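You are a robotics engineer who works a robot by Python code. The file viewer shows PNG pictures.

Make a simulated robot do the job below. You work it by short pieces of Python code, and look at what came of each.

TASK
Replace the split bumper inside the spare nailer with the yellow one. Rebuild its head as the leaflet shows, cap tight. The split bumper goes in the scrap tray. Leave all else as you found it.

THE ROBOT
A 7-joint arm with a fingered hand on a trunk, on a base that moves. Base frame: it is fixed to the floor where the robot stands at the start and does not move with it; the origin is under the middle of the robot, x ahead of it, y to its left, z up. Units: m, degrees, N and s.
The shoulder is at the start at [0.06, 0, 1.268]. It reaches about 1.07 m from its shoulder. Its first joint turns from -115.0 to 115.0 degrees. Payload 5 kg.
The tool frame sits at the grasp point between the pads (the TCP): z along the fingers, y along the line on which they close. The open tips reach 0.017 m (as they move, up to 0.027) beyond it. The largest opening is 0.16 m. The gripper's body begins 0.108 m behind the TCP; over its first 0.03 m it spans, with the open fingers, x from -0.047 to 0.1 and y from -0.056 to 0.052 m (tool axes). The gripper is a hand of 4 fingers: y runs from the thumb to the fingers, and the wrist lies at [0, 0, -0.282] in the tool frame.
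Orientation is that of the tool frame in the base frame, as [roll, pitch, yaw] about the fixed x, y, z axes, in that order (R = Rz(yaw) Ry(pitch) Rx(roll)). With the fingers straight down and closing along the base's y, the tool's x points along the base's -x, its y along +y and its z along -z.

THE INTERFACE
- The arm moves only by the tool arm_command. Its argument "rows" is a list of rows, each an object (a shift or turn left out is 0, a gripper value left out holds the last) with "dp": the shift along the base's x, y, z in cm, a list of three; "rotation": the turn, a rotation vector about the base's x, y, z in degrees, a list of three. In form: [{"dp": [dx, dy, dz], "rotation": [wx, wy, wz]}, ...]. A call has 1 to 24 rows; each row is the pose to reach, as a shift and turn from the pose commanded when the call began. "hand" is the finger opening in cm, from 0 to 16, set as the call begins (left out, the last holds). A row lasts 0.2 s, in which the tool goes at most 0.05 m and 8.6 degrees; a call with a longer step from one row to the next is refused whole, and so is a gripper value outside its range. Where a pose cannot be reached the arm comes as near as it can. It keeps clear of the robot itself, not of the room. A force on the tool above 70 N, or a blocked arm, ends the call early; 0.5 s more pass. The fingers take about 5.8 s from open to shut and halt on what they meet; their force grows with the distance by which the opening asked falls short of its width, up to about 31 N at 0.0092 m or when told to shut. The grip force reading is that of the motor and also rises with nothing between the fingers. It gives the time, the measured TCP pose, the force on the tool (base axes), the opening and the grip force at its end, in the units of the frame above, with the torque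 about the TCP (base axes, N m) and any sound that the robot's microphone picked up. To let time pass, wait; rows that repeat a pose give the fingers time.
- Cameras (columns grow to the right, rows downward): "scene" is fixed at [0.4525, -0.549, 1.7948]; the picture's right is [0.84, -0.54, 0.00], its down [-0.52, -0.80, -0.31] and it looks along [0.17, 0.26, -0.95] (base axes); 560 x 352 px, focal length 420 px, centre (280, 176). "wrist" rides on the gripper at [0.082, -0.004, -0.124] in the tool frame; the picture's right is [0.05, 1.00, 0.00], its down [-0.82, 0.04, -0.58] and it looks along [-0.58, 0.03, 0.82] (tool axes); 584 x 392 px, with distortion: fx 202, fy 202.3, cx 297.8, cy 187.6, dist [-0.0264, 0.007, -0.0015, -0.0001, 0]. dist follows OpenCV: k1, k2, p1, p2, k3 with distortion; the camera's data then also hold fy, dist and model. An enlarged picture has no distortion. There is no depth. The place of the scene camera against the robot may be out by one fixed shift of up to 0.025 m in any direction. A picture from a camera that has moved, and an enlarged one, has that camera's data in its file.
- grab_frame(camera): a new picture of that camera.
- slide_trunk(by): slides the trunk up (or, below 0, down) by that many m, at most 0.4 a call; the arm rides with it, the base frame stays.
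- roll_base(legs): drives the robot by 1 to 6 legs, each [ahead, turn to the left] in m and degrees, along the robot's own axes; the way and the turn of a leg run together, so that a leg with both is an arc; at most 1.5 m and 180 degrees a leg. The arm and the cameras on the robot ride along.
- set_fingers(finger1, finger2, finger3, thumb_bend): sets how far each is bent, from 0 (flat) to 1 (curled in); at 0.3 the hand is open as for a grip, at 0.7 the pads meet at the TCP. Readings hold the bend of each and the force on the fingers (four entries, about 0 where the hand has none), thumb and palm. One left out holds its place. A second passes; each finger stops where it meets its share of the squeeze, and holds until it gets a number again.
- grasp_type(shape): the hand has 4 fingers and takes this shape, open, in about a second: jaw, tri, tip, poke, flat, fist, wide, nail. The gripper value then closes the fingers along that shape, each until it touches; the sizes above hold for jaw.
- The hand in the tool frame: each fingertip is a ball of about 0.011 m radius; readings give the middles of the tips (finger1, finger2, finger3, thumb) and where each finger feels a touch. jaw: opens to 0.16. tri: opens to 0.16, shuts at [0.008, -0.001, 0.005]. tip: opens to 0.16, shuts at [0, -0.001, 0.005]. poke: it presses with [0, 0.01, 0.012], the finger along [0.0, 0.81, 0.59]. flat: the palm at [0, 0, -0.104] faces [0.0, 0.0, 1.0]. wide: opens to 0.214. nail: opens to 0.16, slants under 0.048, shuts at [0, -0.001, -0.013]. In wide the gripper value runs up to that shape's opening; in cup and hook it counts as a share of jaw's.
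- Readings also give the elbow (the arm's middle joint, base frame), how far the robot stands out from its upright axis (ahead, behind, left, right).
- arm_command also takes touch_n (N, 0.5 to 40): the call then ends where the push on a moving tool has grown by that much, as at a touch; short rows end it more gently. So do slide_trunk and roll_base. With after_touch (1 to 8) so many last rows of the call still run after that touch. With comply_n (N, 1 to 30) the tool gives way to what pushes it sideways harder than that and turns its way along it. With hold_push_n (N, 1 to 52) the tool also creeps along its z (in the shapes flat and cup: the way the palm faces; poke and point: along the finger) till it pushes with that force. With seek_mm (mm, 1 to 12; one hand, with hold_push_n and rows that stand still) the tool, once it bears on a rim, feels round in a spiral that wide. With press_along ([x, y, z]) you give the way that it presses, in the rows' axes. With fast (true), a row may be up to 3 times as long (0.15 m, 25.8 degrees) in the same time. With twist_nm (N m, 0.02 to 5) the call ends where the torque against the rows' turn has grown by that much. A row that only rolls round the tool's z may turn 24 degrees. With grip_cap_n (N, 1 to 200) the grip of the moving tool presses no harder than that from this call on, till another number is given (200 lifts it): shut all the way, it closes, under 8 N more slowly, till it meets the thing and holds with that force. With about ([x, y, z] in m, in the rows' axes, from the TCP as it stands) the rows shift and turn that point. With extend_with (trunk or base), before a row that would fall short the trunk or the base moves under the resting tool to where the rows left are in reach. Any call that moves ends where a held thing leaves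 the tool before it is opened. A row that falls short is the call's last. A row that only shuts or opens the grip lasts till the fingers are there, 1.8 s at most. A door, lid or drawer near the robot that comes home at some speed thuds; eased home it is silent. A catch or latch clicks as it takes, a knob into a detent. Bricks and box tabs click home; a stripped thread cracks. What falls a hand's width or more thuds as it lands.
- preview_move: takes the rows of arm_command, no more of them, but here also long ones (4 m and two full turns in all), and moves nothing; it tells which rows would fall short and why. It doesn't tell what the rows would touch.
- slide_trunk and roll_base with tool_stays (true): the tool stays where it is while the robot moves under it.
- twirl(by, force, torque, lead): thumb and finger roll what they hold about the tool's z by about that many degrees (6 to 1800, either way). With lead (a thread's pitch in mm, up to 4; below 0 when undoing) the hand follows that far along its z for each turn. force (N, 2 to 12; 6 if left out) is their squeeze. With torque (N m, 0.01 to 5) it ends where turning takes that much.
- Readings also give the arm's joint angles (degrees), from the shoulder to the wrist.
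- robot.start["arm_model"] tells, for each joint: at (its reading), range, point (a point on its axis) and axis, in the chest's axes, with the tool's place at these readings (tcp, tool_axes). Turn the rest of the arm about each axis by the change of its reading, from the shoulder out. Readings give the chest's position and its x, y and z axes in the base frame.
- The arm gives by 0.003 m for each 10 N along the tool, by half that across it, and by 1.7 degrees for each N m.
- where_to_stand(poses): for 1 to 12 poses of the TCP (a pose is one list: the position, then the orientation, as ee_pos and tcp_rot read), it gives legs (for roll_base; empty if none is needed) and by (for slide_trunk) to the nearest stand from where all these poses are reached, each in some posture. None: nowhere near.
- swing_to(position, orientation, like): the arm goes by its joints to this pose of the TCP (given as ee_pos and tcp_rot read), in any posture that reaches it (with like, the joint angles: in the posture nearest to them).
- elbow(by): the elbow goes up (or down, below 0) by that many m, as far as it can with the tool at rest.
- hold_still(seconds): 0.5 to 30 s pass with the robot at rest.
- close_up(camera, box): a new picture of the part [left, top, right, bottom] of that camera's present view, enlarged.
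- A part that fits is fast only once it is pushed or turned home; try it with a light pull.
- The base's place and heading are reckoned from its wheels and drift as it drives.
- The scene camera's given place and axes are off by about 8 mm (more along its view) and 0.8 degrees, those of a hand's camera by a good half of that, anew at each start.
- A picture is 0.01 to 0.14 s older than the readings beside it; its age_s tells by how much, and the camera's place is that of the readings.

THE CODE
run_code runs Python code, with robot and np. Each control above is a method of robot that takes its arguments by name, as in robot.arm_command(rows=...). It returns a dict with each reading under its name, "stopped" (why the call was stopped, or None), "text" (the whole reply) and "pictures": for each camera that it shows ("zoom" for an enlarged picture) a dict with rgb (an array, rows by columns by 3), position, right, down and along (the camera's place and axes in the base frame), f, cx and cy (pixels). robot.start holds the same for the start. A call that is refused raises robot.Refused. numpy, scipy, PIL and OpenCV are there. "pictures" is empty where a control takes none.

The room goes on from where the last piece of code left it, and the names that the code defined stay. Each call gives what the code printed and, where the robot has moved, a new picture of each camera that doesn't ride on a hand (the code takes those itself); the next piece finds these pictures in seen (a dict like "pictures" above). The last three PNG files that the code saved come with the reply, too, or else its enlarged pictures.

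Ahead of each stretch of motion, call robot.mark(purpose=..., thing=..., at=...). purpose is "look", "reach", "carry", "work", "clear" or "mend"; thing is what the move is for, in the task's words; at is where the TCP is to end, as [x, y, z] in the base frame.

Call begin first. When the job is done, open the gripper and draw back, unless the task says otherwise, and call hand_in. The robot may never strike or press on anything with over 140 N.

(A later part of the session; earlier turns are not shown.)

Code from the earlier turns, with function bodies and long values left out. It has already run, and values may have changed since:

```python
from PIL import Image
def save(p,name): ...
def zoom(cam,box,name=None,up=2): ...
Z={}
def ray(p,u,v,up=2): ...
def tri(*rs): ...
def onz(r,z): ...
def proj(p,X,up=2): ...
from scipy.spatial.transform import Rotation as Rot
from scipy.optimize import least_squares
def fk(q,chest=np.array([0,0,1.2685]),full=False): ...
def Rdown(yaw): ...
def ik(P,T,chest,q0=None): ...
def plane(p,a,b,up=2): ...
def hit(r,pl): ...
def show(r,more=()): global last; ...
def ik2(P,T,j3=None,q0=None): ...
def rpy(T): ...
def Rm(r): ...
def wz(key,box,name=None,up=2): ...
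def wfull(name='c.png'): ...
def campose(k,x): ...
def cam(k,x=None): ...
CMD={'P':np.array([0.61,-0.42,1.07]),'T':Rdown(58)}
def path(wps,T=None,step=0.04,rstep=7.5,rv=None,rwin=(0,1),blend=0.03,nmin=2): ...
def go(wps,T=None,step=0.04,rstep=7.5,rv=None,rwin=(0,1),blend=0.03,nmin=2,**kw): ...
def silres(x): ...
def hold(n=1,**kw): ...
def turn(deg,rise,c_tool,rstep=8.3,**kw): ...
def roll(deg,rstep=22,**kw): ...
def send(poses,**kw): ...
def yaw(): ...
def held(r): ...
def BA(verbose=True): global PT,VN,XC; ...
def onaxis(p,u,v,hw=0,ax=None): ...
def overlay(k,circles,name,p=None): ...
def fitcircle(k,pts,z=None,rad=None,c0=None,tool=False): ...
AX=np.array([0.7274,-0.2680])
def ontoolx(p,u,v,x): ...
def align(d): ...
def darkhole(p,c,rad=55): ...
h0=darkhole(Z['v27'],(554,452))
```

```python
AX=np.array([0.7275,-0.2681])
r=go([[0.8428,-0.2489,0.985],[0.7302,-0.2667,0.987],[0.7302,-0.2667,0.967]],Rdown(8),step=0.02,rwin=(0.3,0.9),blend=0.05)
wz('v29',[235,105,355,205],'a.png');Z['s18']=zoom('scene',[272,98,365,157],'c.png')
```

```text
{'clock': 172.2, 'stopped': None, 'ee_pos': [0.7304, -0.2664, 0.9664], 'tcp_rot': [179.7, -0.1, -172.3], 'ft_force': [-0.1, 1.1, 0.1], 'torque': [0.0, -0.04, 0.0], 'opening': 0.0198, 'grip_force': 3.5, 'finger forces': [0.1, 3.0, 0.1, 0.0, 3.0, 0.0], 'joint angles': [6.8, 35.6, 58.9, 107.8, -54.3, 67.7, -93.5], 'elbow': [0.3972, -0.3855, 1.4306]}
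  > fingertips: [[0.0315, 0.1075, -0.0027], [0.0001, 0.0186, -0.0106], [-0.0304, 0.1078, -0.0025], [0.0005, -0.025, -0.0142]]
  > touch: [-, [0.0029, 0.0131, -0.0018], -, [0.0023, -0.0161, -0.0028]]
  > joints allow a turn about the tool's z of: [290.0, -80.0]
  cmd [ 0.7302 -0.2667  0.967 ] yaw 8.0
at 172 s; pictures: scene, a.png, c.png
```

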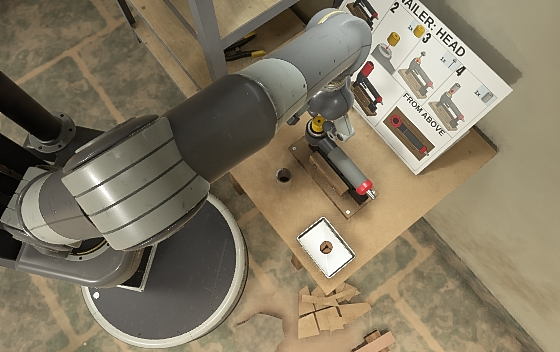

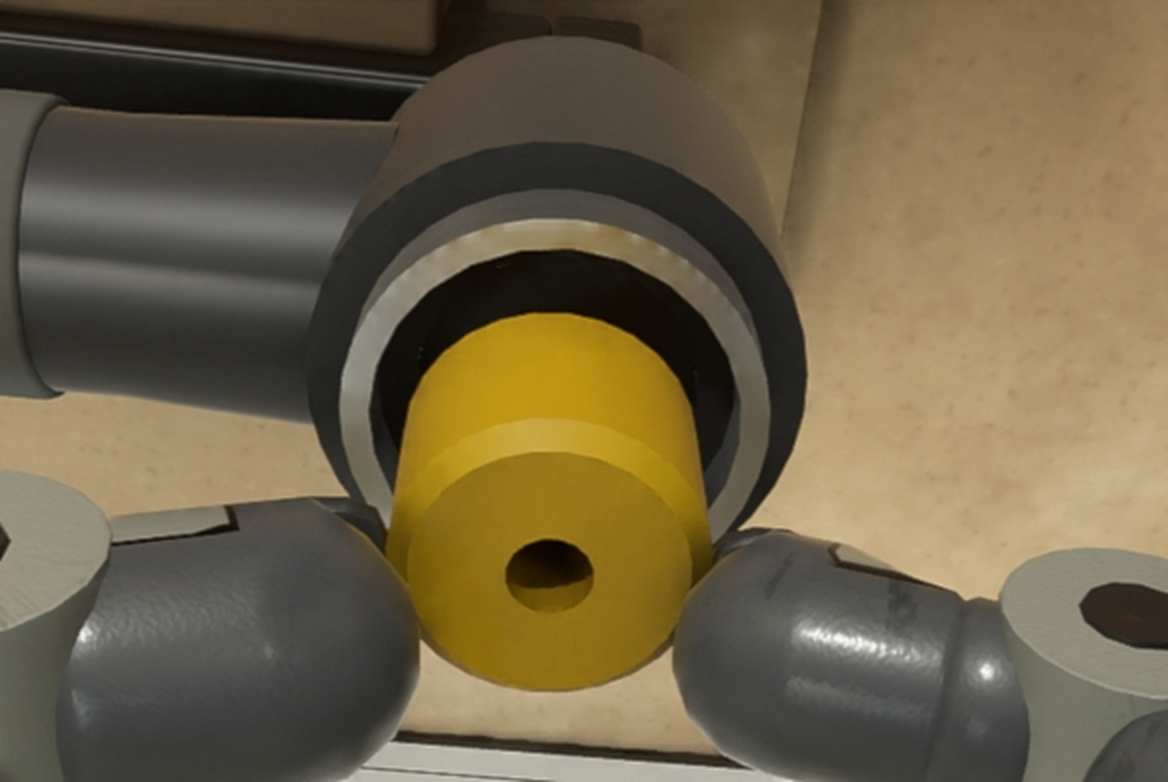

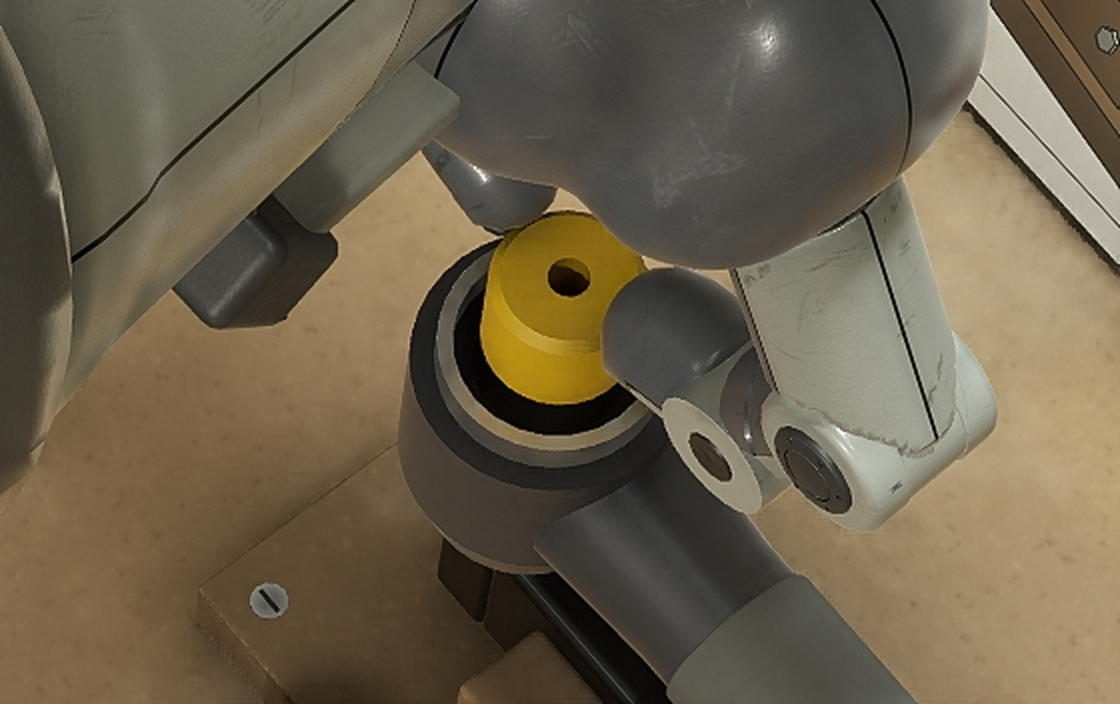

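```python
pw,ps=cam('v29'),cam('s18')
fn=fitcircle('v29',[(339,410),(771,410),(555,217),(356,490),(750,505)],z=0.942);print('neck',fn)
off=np.r_[AX,0.942]-fn['c'];pw['position']=pw['position']+off;print('off',off)
Xh,e=tri(ray(pw,549.5,575),ray(ps,569,277));print('hole',Xh,e)
zb=Xh[2]-0.024
print('bottom w',fitcircle('v29',[(552,312),(470,337),(425,378),(640,341),(680,382)],z=zb)['c']+off,fitcircle('v29',[(552,312),(470,337),(425,378),(640,341),(680,382)],z=zb)['r'])
print('bottom s',fitcircle('s18',[(480,335),(492,370),(520,395),(557,404),(595,396)],z=zb))
overlay('s18',[([*AX,zb],0.0145),([*AX,Xh[2]],0.0038),([*AX,0.942],0.022)],'c.png')
overlay('v29',[([*AX,zb],0.0145),([*AX,Xh[2]],0.0038),([*AX,Xh[2]-0.002],0.0145),([*AX,0.942],0.022)],'a.png',pw)
```

```text
neck {'c': array([ 0.728, -0.269,  0.942]), 'r': 0.0224, 'rms': 0.00013, 'rel': array([-0.0024, -0.0026, -0.0244])}
off [-0.0005  0.0009  0.    ]
hole [ 0.7278 -0.2679  0.9695] [0.0002, 0.0002]
bottom w [ 0.728  -0.2682  0.9455] 0.0147
bottom s {'c': array([ 0.7277, -0.2679,  0.9455]), 'r': 0.0143, 'rms': 3e-05}
at 172 s; pictures: c.png, a.png
```

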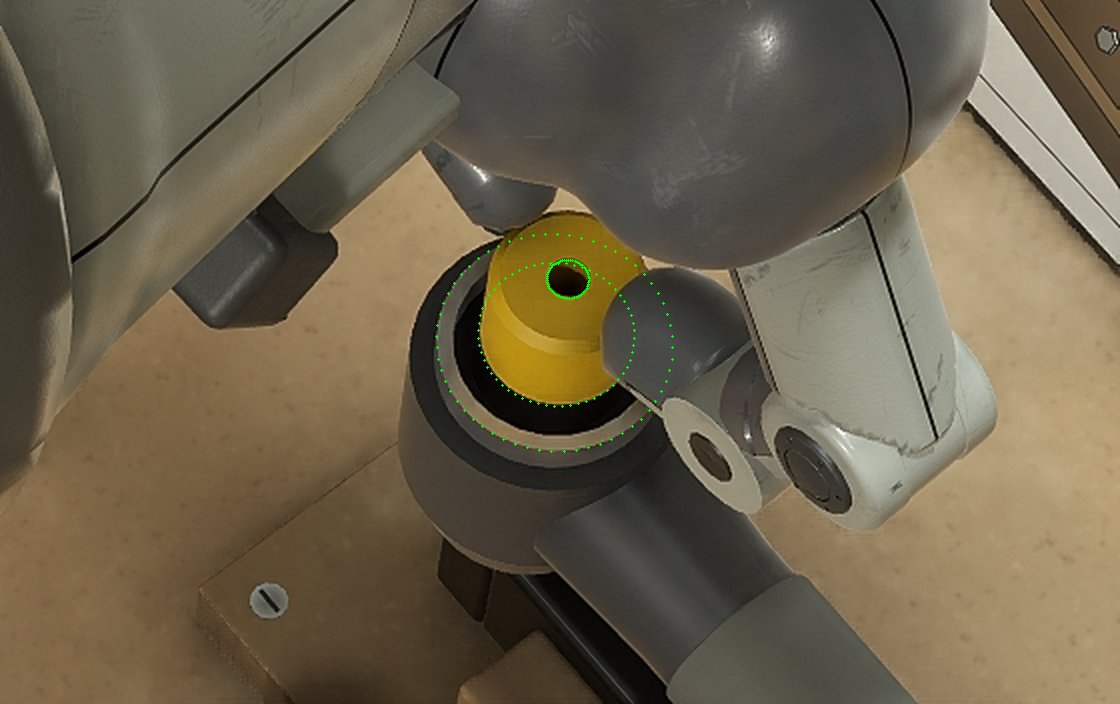

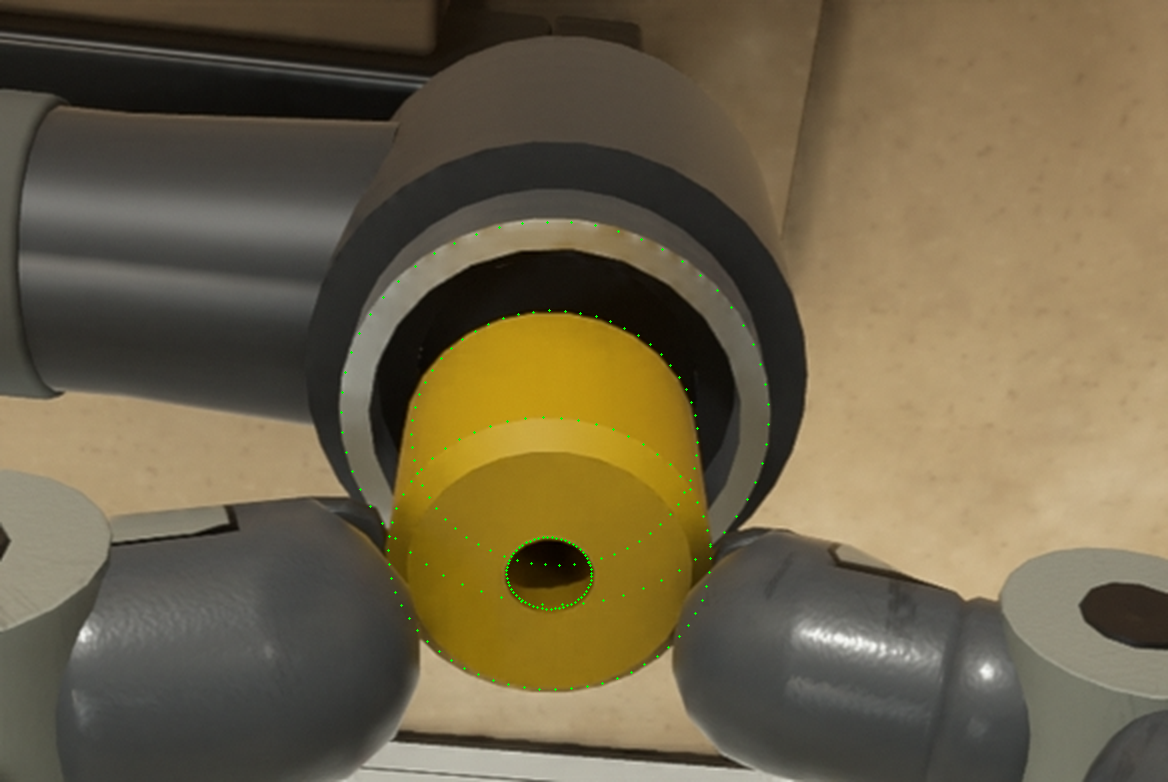

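```python
r=go([[0.7300,-0.2668,0.9475]],step=0.002,touch_n=2.5)
wz('v30',[235,105,355,205],'a.png');Z['s19']=zoom('scene',[272,98,365,157],'c.png')
```

```text
{'clock': 174.7, 'stopped': "stopped in row 10: the force on the tool changed by as much as was asked; the commanded pose now lies on the row's line, as far along as the tool got", 'ee_pos': [0.7313, -0.2669, 0.9551], 'tcp_rot': [179.7, -0.1, -172.3], 'ft_force': [-0.6, -0.3, 1.1], 'torque': [-0.02, -0.03, 0.02], 'opening': 0.0203, 'grip_force': 4.4, 'finger forces': [0.0, 3.7, 0.0, 0.1, 4.2, 0.1], 'joint angles': [6.0, 36.6, 57.9, 108.2, -55.0, 66.3, -92.3], 'elbow': [0.4031, -0.3831, 1.4271]}
  > fingertips: [[0.0297, 0.1065, -0.001], [-0.0001, 0.0183, -0.0118], [-0.0304, 0.1057, -0.0014], [0.0005, -0.025, -0.0142]]
  > touch: [-, [0.0034, 0.0119, -0.0034], -, [0.0016, -0.0156, -0.0031]]
  > joints allow a turn about the tool's z of: [360.0, -80.0]
  cmd [ 0.7301 -0.2668  0.9551] yaw 8.0
at 175 s; pictures: scene, a.png, c.png
```

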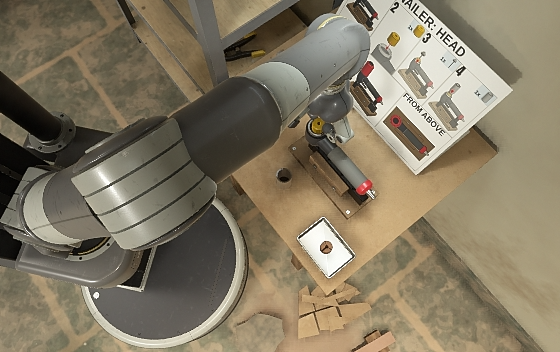

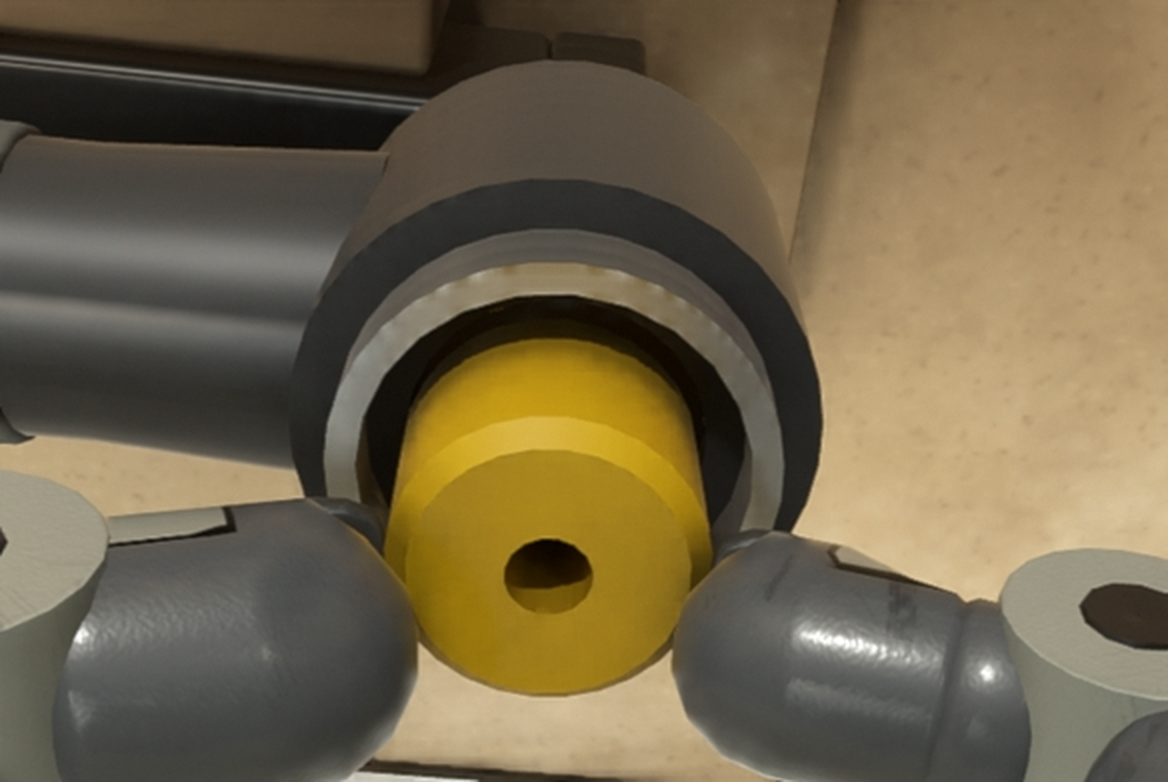

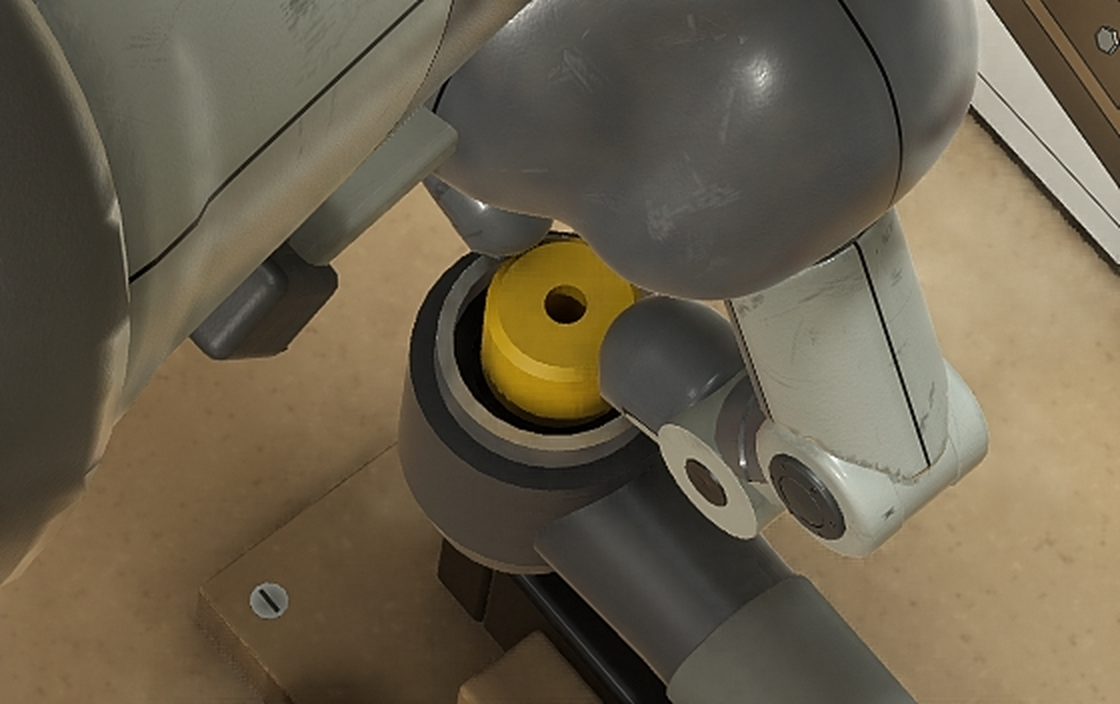

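```python
def gam(k,name,g=0.45,box=None):
    a=(255*(Z[k]['rgb']/255.)**g).astype(np.uint8);im=Image.fromarray(a);im=im.resize((im.width*2,im.height*2),Image.LANCZOS);im.save(name)
def wfix(k,pts):
    pw=cam(k);fn=fitcircle(k,pts,z=0.942);off=np.r_[AX,0.942]-fn['c'];pw['position']=pw['position']+off;print('neck r',fn['r'],'off',off.round(4));return pw
pw=wfix('v30',[(324,462),(784,462),(555,262),(335,400),(778,515),(420,299),(690,299)]);ps=cam('s19')
Xh,e=tri(ray(pw,548.5,576),ray(ps,565.5,304));print('hole',Xh,e)
pw['rgb']=(255*(pw['rgb']/255.)**0.45).astype(np.uint8);ps['rgb']=(255*(ps['rgb']/255.)**0.45).astype(np.uint8)
overlay('s19',[([*AX,0.934],0.015),([*AX,Xh[2]],0.0038),([*AX,0.942],0.022)],'c.png',ps)
overlay('v30',[([*AX,0.934],0.015),([*AX,Xh[2]],0.0038),([*AX,0.942],0.022)],'a.png',pw)
```

```text
neck r 0.0222 off [ 0.0001 -0.0015  0.    ]
hole [ 0.7281 -0.2682  0.9584] [0.0001, 0.0001]
at 175 s; pictures: c.png, a.png
```

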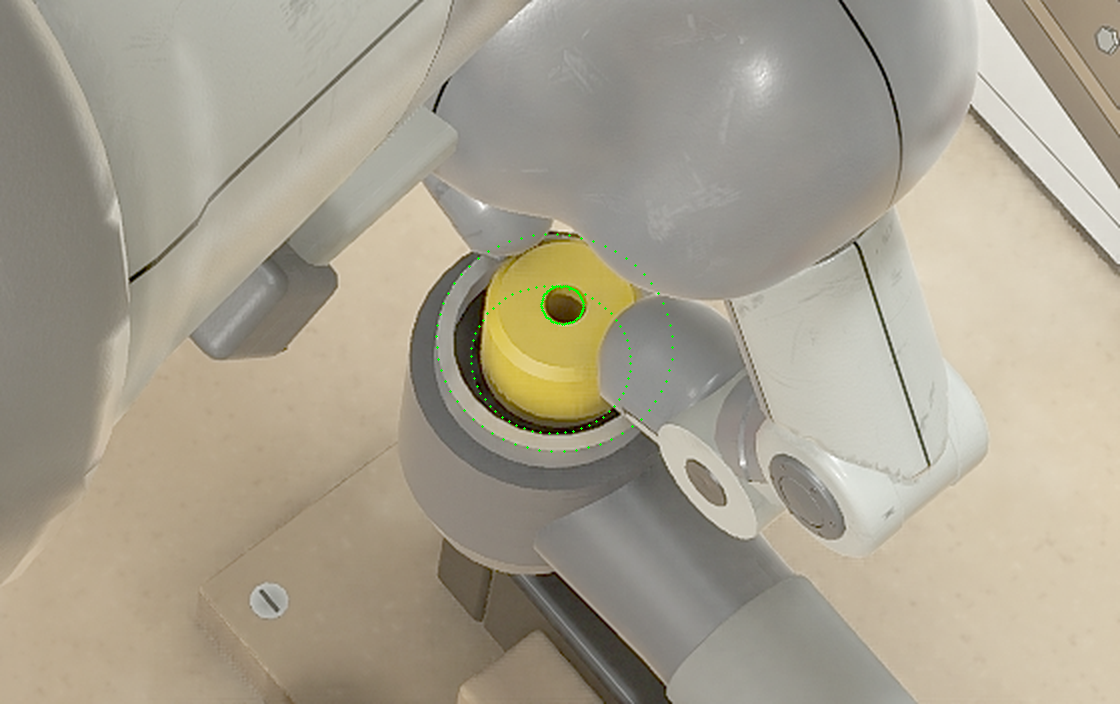

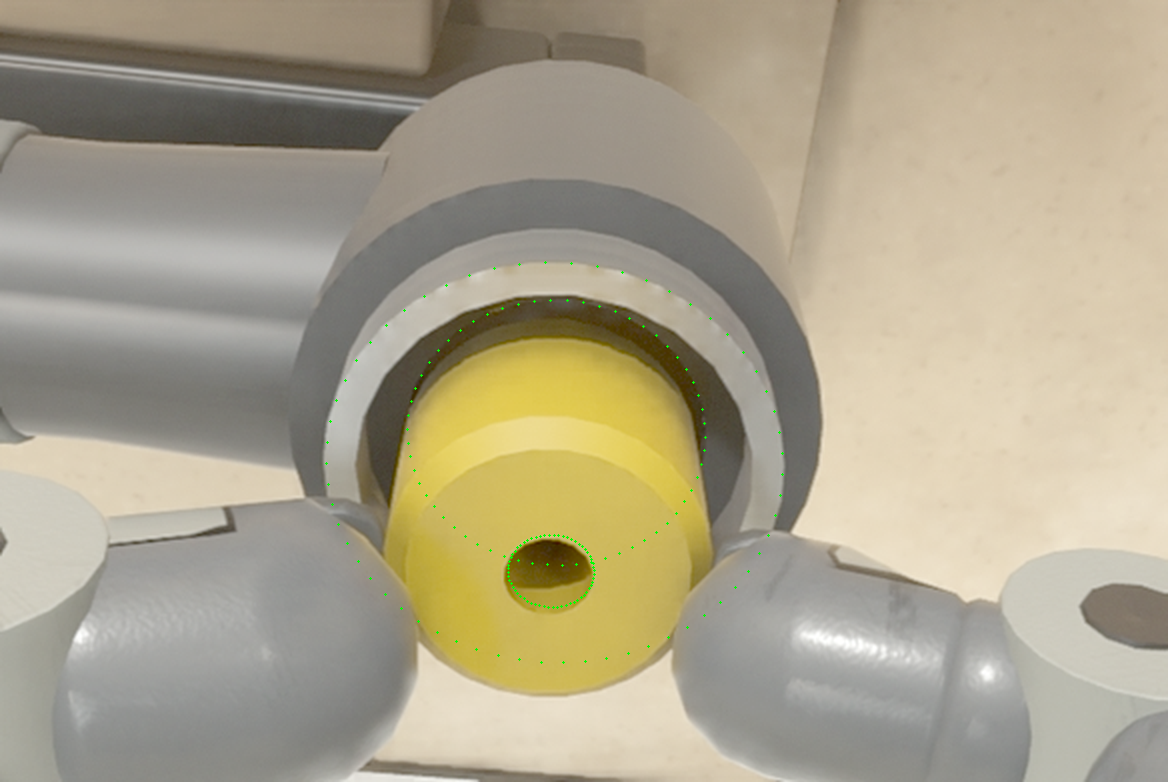

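```python
def fitcyl(data,c0,verbose=True):
    """data: list of (cam, depth below ref along axis, radius, pts)"""
    def f(x):
        a=np.array([x[3],x[4],-1.]);a/=np.linalg.norm(a);res=[]
        for p,dep,rad,pts in data:
            c=x[:3]+a*dep
            for u,v in pts:
                o,d=ray(p,u,v);X=o+d*((c-o)@a)/(d@a)
                if rad==0:res+=list(2*(X-c)[:2])
                else:res.append(np.linalg.norm(X-c)-rad)
        return np.array(res)*1000
    s=least_squares(f,np.r_[c0,0,0],x_scale=[.001]*3+[.02]*2);a=np.array([s.x[3],s.x[4],-1.]);a/=np.linalg.norm(a)
    if verbose:print('ref',s.x[:3].round(4),'axis',a.round(3),'rms mm',np.std(s.fun).round(2))
    return s.x[:3],a
c,a=fitcyl([(pw,0,0,[(548.5,576)]),(ps,0,0,[(565.5,304)]),(pw,0,0.0125,[(552,449),(406,570),(691,575),(548,695)]),(pw,0.002,0.0145,[(555,416),(385,555),(712,560)]),
 (pw,0.024,0.0145,[(555,338),(480,355),(430,392),(635,360),(680,400)]),(ps,0.024,0.0145,[(560,422),(520,411),(492,385),(600,413)]),(ps,0.002,0.0145,[(560,381),(510,361)])],Xh)
print('bottom',c+a*0.024, 'cmd',CMD['P'])
```

```text
ref [ 0.728  -0.2682  0.9586] axis [ 0.103  0.02  -0.994] rms mm 0.27
bottom [ 0.73049306 -0.26774243  0.93478148] cmd [ 0.73007807 -0.26676097  0.95511182]
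at 175 s; pictures: none, as the robot has not moved
```

```python
def rot_between(a,b):
    a=np.array(a,float)/np.linalg.norm(a);b=np.array(b,float)/np.linalg.norm(b);ax=np.cross(a,b);s=np.linalg.norm(ax)
    return np.eye(3) if s<1e-9 else Rot.from_rotvec(ax/s*np.arctan2(s,a@b)).as_matrix()
bot=c+a*0.024;R=rot_between(a,[0.015,0,-1]);Pact=Z['v30']['P']+[0.0001,-0.0015,0]
Pn=np.r_[AX+[-0.0001,0],0.9358]+R@(Pact-bot);print(Pn-Pact)
robot.mark(purpose='carry',thing='yellow bumper',at=[0.730,-0.267,0.951])
r=go([CMD['P']+Pn-Pact],R@CMD['T'],rstep=2,nmin=4)
wz('v31',[235,105,355,205]);Z['s20']=zoom('scene',[272,98,365,157]);gam('v31','a.png',0.6);gam('s20','c.png',0.6)
```

```text
[-0.00130268  0.00004947  0.00086826]
{'clock': 175.9, 'stopped': None, 'ee_pos': [0.7293, -0.2674, 0.9567], 'tcp_rot': [-179.3, -5.1, -172.3], 'ft_force': [0.7, -0.3, -0.5], 'torque': [0.01, 0.02, 0.02], 'opening': 0.0202, 'grip_force': 4.0, 'finger forces': [0.0, 3.5, 0.1, 0.0, 3.6, 0.0], 'joint angles': [1.6, 38.3, 55.1, 103.9, -56.8, 74.1, -95.4], 'elbow': [0.4243, -0.3765, 1.4176]}
  > fingertips: [[0.0307, 0.1044, -0.0006], [-0.0001, 0.0183, -0.0118], [-0.0302, 0.1051, -0.0011], [0.0005, -0.025, -0.0142]]
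  > touch: [-, [0.0036, 0.0123, -0.0035], -, [0.0028, -0.0161, -0.0024]]
  > joints allow a turn about the tool's z of: [360.0, -80.0]
  cmd [ 0.7288 -0.2667  0.956 ] yaw 8.0
at 176 s; pictures: scene, a.png, c.png
```

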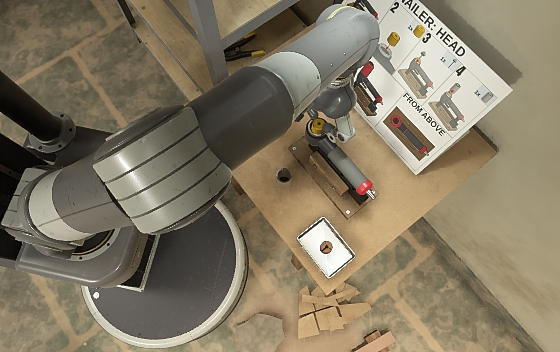

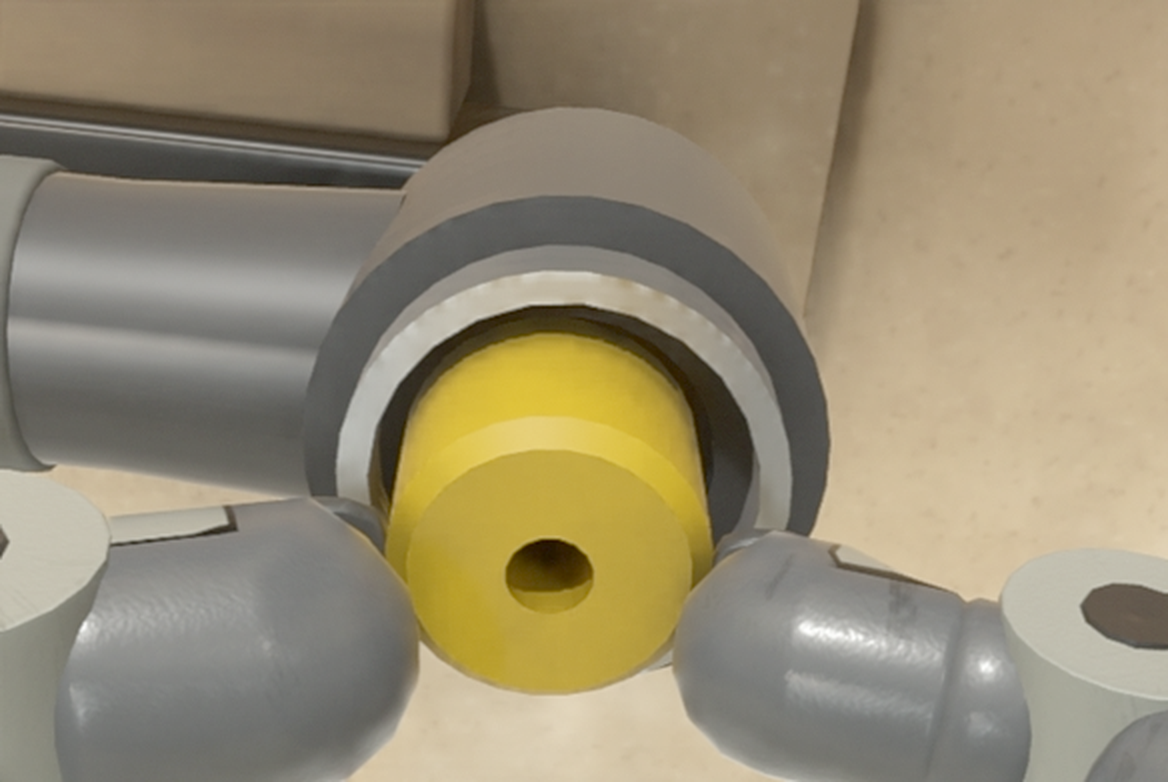

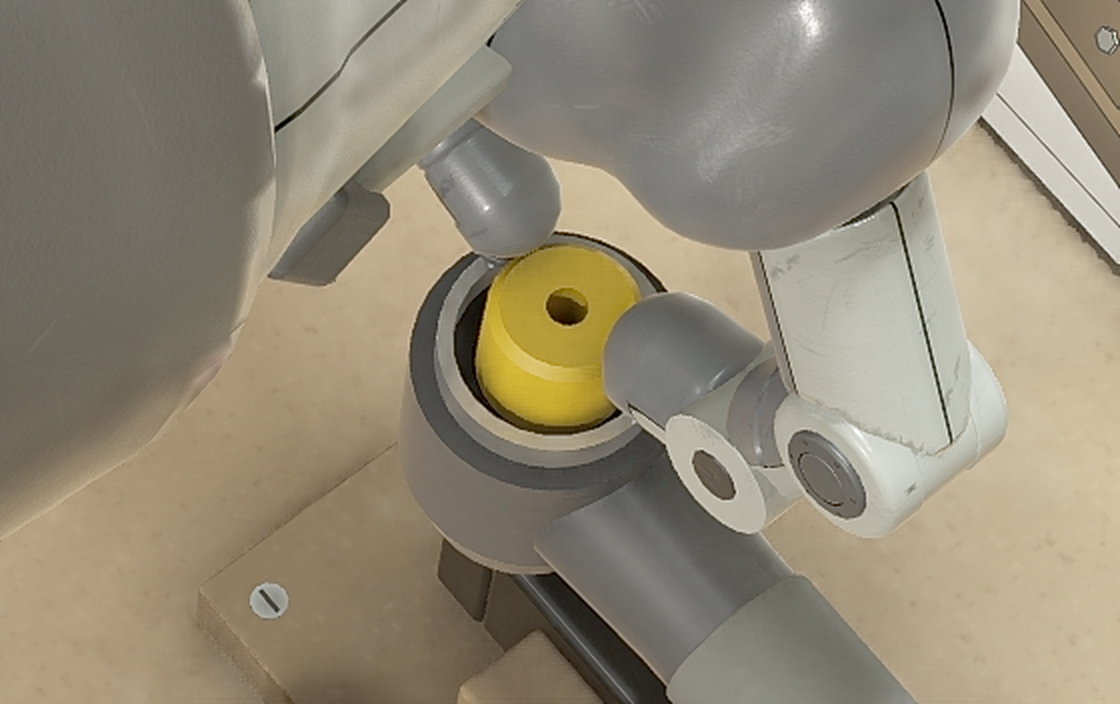

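```python
pw=wfix('v31',[(336,475),(792,478),(565,270),(350,408),(778,412),(430,308),(700,310)]);ps=cam('s20')
c,a=fitcyl([(pw,0,0,[(549.5,575.5)]),(ps,0,0,[(567.5,306.5)]),(pw,0,0.0125,[(552,449),(407,570),(692,575),(548,694)]),(pw,0.002,0.0145,[(555,416),(386,555),(713,560)]),
 (pw,0.024,0.0145,[(555,332),(480,350),(430,390),(635,356),(680,398)]),(ps,0.024,0.0145,[(555,428),(515,417),(486,390),(595,418),(476,360)]),(ps,0.002,0.0145,[(562,382),(510,360)])],Xh)
print('bottom',c+a*0.024,'AX',AX)
pw['rgb']=(255*(pw['rgb']/255.)**0.45).astype(np.uint8);ps['rgb']=(255*(ps['rgb']/255.)**0.45).astype(np.uint8)
overlay('s20',[([*AX,c[2]-0.024],0.0145),([*AX,c[2]],0.0038),([*AX,0.942],0.022)],'c.png',ps)
overlay('v31',[([*AX,c[2]-0.024],0.0145),([*AX,c[2]],0.0038),([*AX,0.942],0.022)],'a.png',pw)
```

```text
neck r 0.0222 off [-0.0005  0.0001  0.    ]
ref [ 0.7277 -0.269   0.9597] axis [ 0.01  0.01 -1.  ] rms mm 0.28
bottom [ 0.72794652 -0.26874535  0.93567249] AX [ 0.7275 -0.2681]
at 176 s; pictures: c.png, a.png
```

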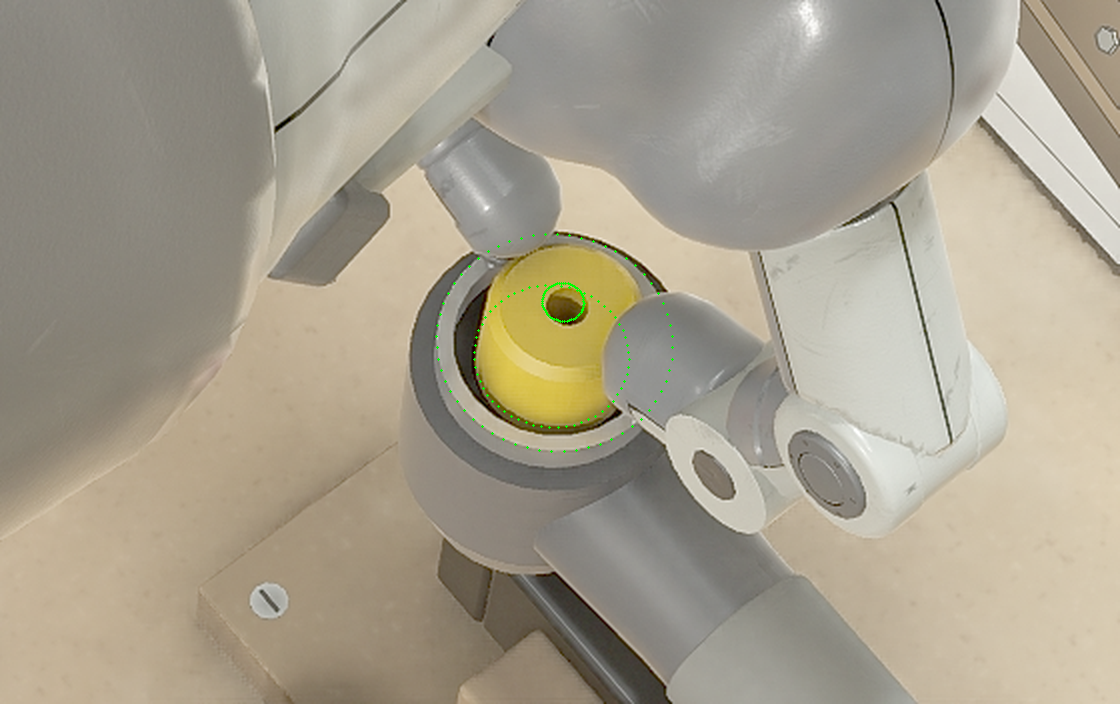

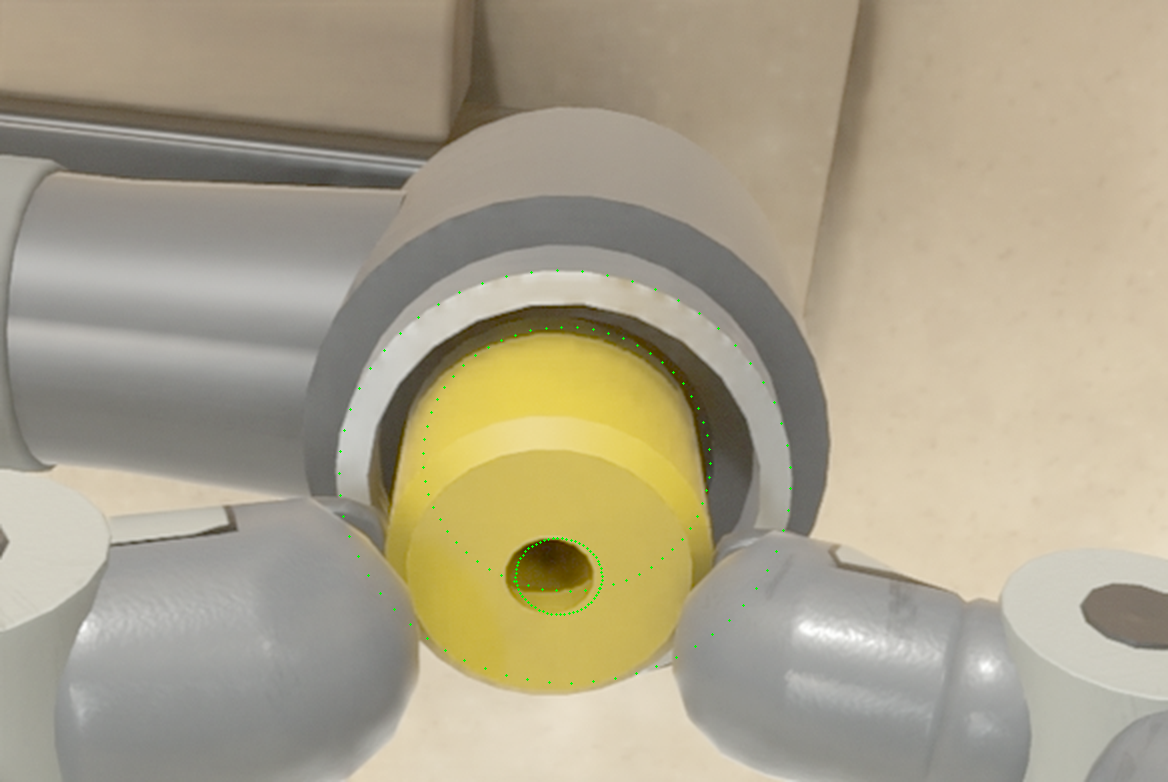

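```python
P0=CMD['P']+[-0.0007,0.0007,0]
r=send([(P0+[0,0,-dz],CMD['T']) for dz in (0.0002,0.001,0.002,0.003,0.004,0.005,0.006,0.007,0.008)],touch_n=2.2)
wz('v32',[235,105,355,205]);Z['s21']=zoom('scene',[272,98,365,157]);gam('v32','a.png',0.6);gam('s21','c.png',0.6)
```

```text
{'clock': 177.7, 'stopped': "stopped in row 7: the force on the tool changed by as much as was asked; the commanded pose now lies on the row's line, as far along as the tool got", 'ee_pos': [0.7313, -0.2659, 0.953], 'tcp_rot': [-179.3, -5.1, -172.3], 'ft_force': [0.1, 1.6, 1.2], 'torque': [-0.02, 0.0, 0.05], 'opening': 0.0202, 'grip_force': 5.3, 'finger forces': [0.1, 5.1, 0.0, 0.1, 4.4, 0.1], 'joint angles': [1.4, 38.4, 55.0, 103.9, -56.9, 73.9, -95.1], 'elbow': [0.4241, -0.3811, 1.4169]}
  > fingertips: [[0.0299, 0.1017, 0.0017], [-0.0002, 0.019, -0.0106], [-0.0301, 0.1033, -0.0001], [0.0005, -0.025, -0.0142]]
  > touch: [-, [0.0027, 0.0138, -0.0031], -, [0.0018, -0.0163, -0.0026]]
  > joints allow a turn about the tool's z of: [360.0, -80.0]
  cmd [ 0.7281 -0.266   0.953 ] yaw 8.0
at 178 s; pictures: scene, a.png, c.png
```

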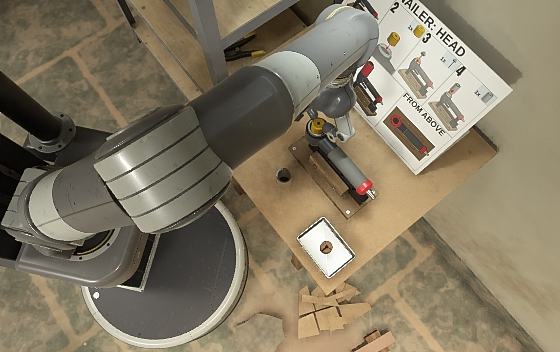

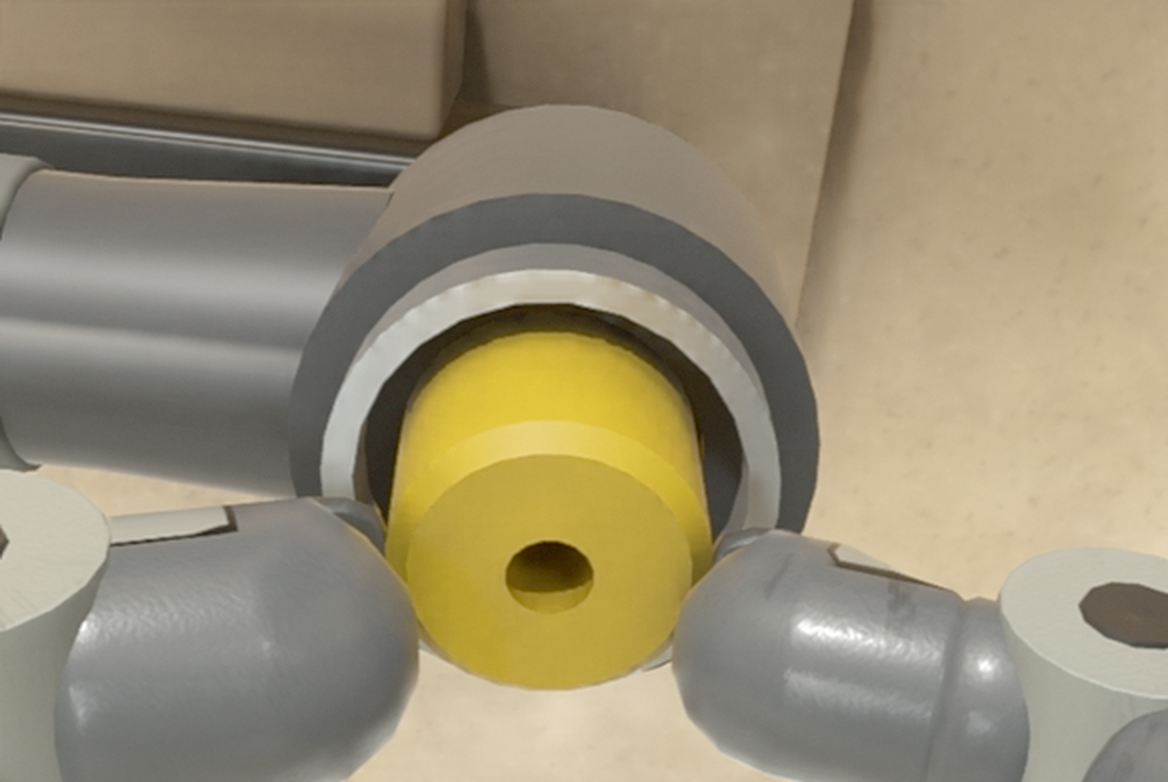

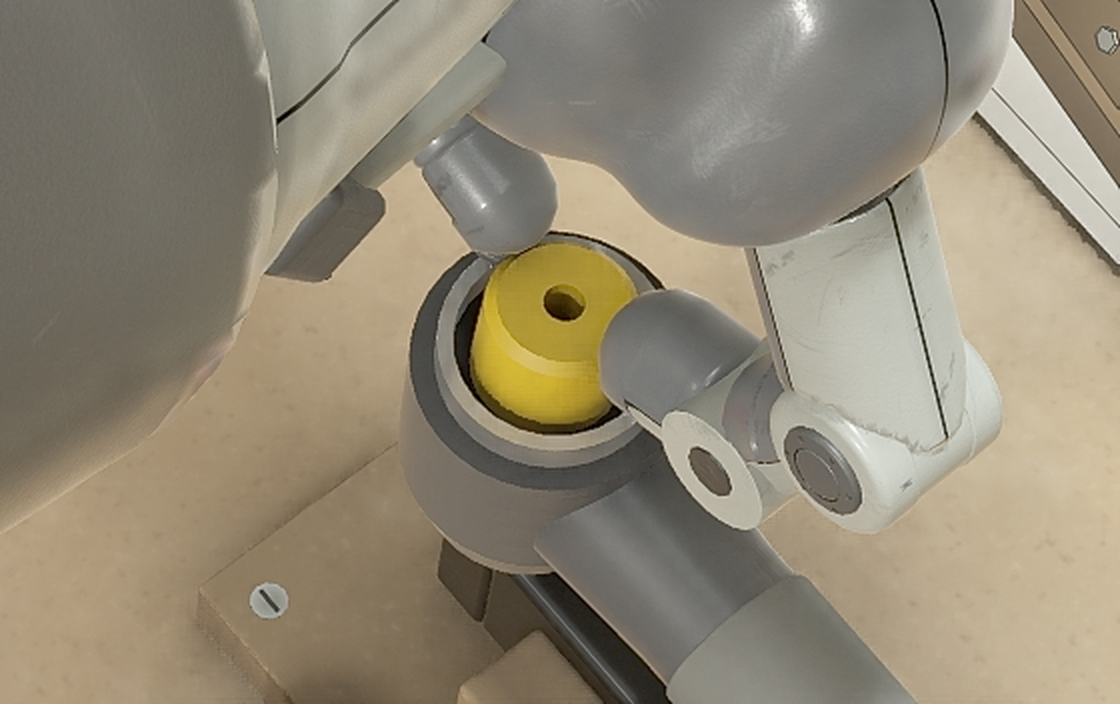

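```python
pw=cam('v32');npts=[(321,475),(780,478),(550,268),(335,408),(765,412),(415,307),(688,309)]
fn=fitcircle('v32',npts,rad=0.0222,c0=0.942);print(fn);off=np.r_[AX,0.942]-fn['c'];pw['position']=pw['position']+off;ps=cam('s21')
c,a=fitcyl([(pw,0,0,[(549.5,576.5)]),(ps,0,0,[(564,302.5)]),(pw,0,0.0125,[(552,454),(407,570),(692,575),(548,689)]),(pw,0.002,0.0145,[(555,421),(386,555),(713,560)]),
 (pw,0.024,0.0145,[(555,331),(480,349),(430,387),(635,353),(680,395)]),(ps,0.024,0.0145,[(550,425),(510,414),(481,388),(590,415),(470,355)]),(ps,0.002,0.0145,[(560,377),(507,354)])],Xh)
print('bottom',c+a*0.024,'AX',AX)
pw['rgb']=(255*(pw['rgb']/255.)**0.35).astype(np.uint8);ps['rgb']=(255*(ps['rgb']/255.)**0.45).astype(np.uint8)
overlay('v32',[([*AX,0.934],0.015)],'a.png',pw)
overlay('s16',[([*AX,0.934],0.015),([*AX,0.930],0.015),([*AX,0.930],0.0028),([*AX,0.942],0.019),([*AX,0.934],0.019)],'c.png')
im=Image.open('c.png').crop((400,220,700,470)).resize((1200,1000),Image.LANCZOS);im.save('c.png')
```

```text
{'c': array([ 0.7284, -0.2691,  0.9409]), 'r': 0.0222, 'rms': 0.00013, 'rel': array([-0.0029, -0.0032, -0.0121])}
ref [ 0.7282 -0.2675  0.9584] axis [-0.017  0.008 -1.   ] rms mm 0.35
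bottom [ 0.72774744 -0.26735683  0.93436837] AX [ 0.7275 -0.2681]
at 178 s; pictures: a.png, c.png
```

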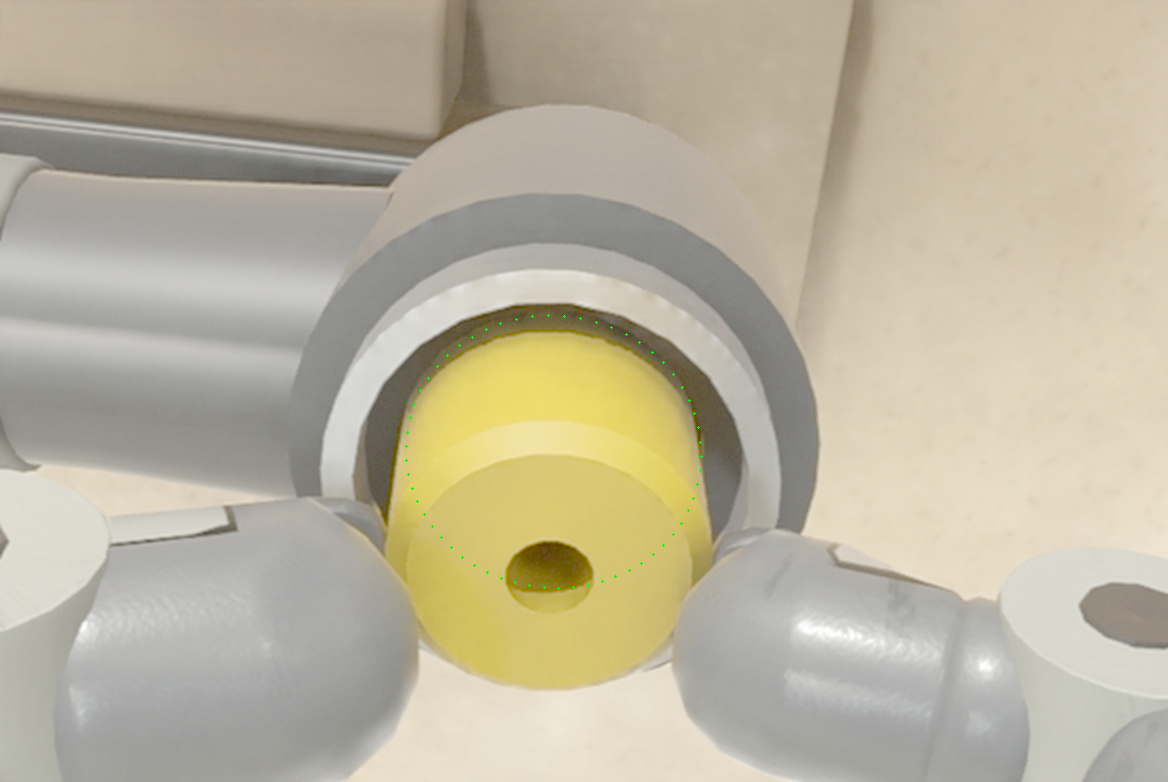

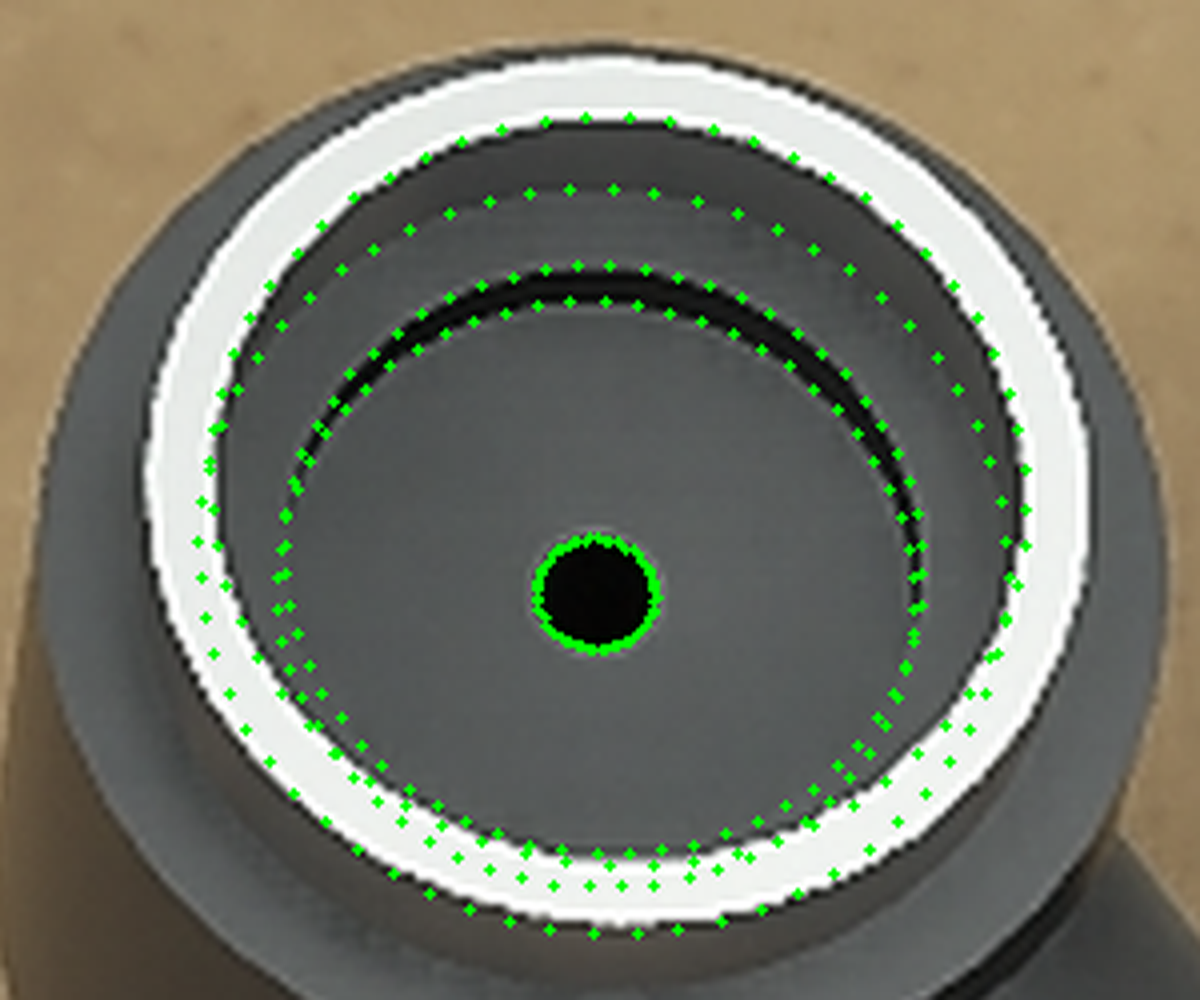

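```python
def crop(k,box,g=1,gain=1):
    a=np.clip(255*(gain*Z[k]['rgb']/255.)**g,0,255).astype(np.uint8);im=Image.fromarray(a);return im.resize((im.width*2,im.height*2),Image.LANCZOS).crop(box)
W=Image.new('RGB',(1200,700))
for i,k in enumerate(['v29','v30','v31','v32']):
    W.paste(crop(k,(355,270,755,503),0.7,5).resize((600,350),Image.LANCZOS),((i%2)*600,(i//2)*350))
W.save('a.png')
W=Image.new('RGB',(1200,900))
for i,k in enumerate(['s18','s19','s20','s21']):
    W.paste(crop(k,(445,300,645,450),0.7,3).resize((600,450),Image.LANCZOS),((i%2)*600,(i//2)*450))
W.save('b.png')
```

```text
at 178 s; pictures: a.png, b.png
```

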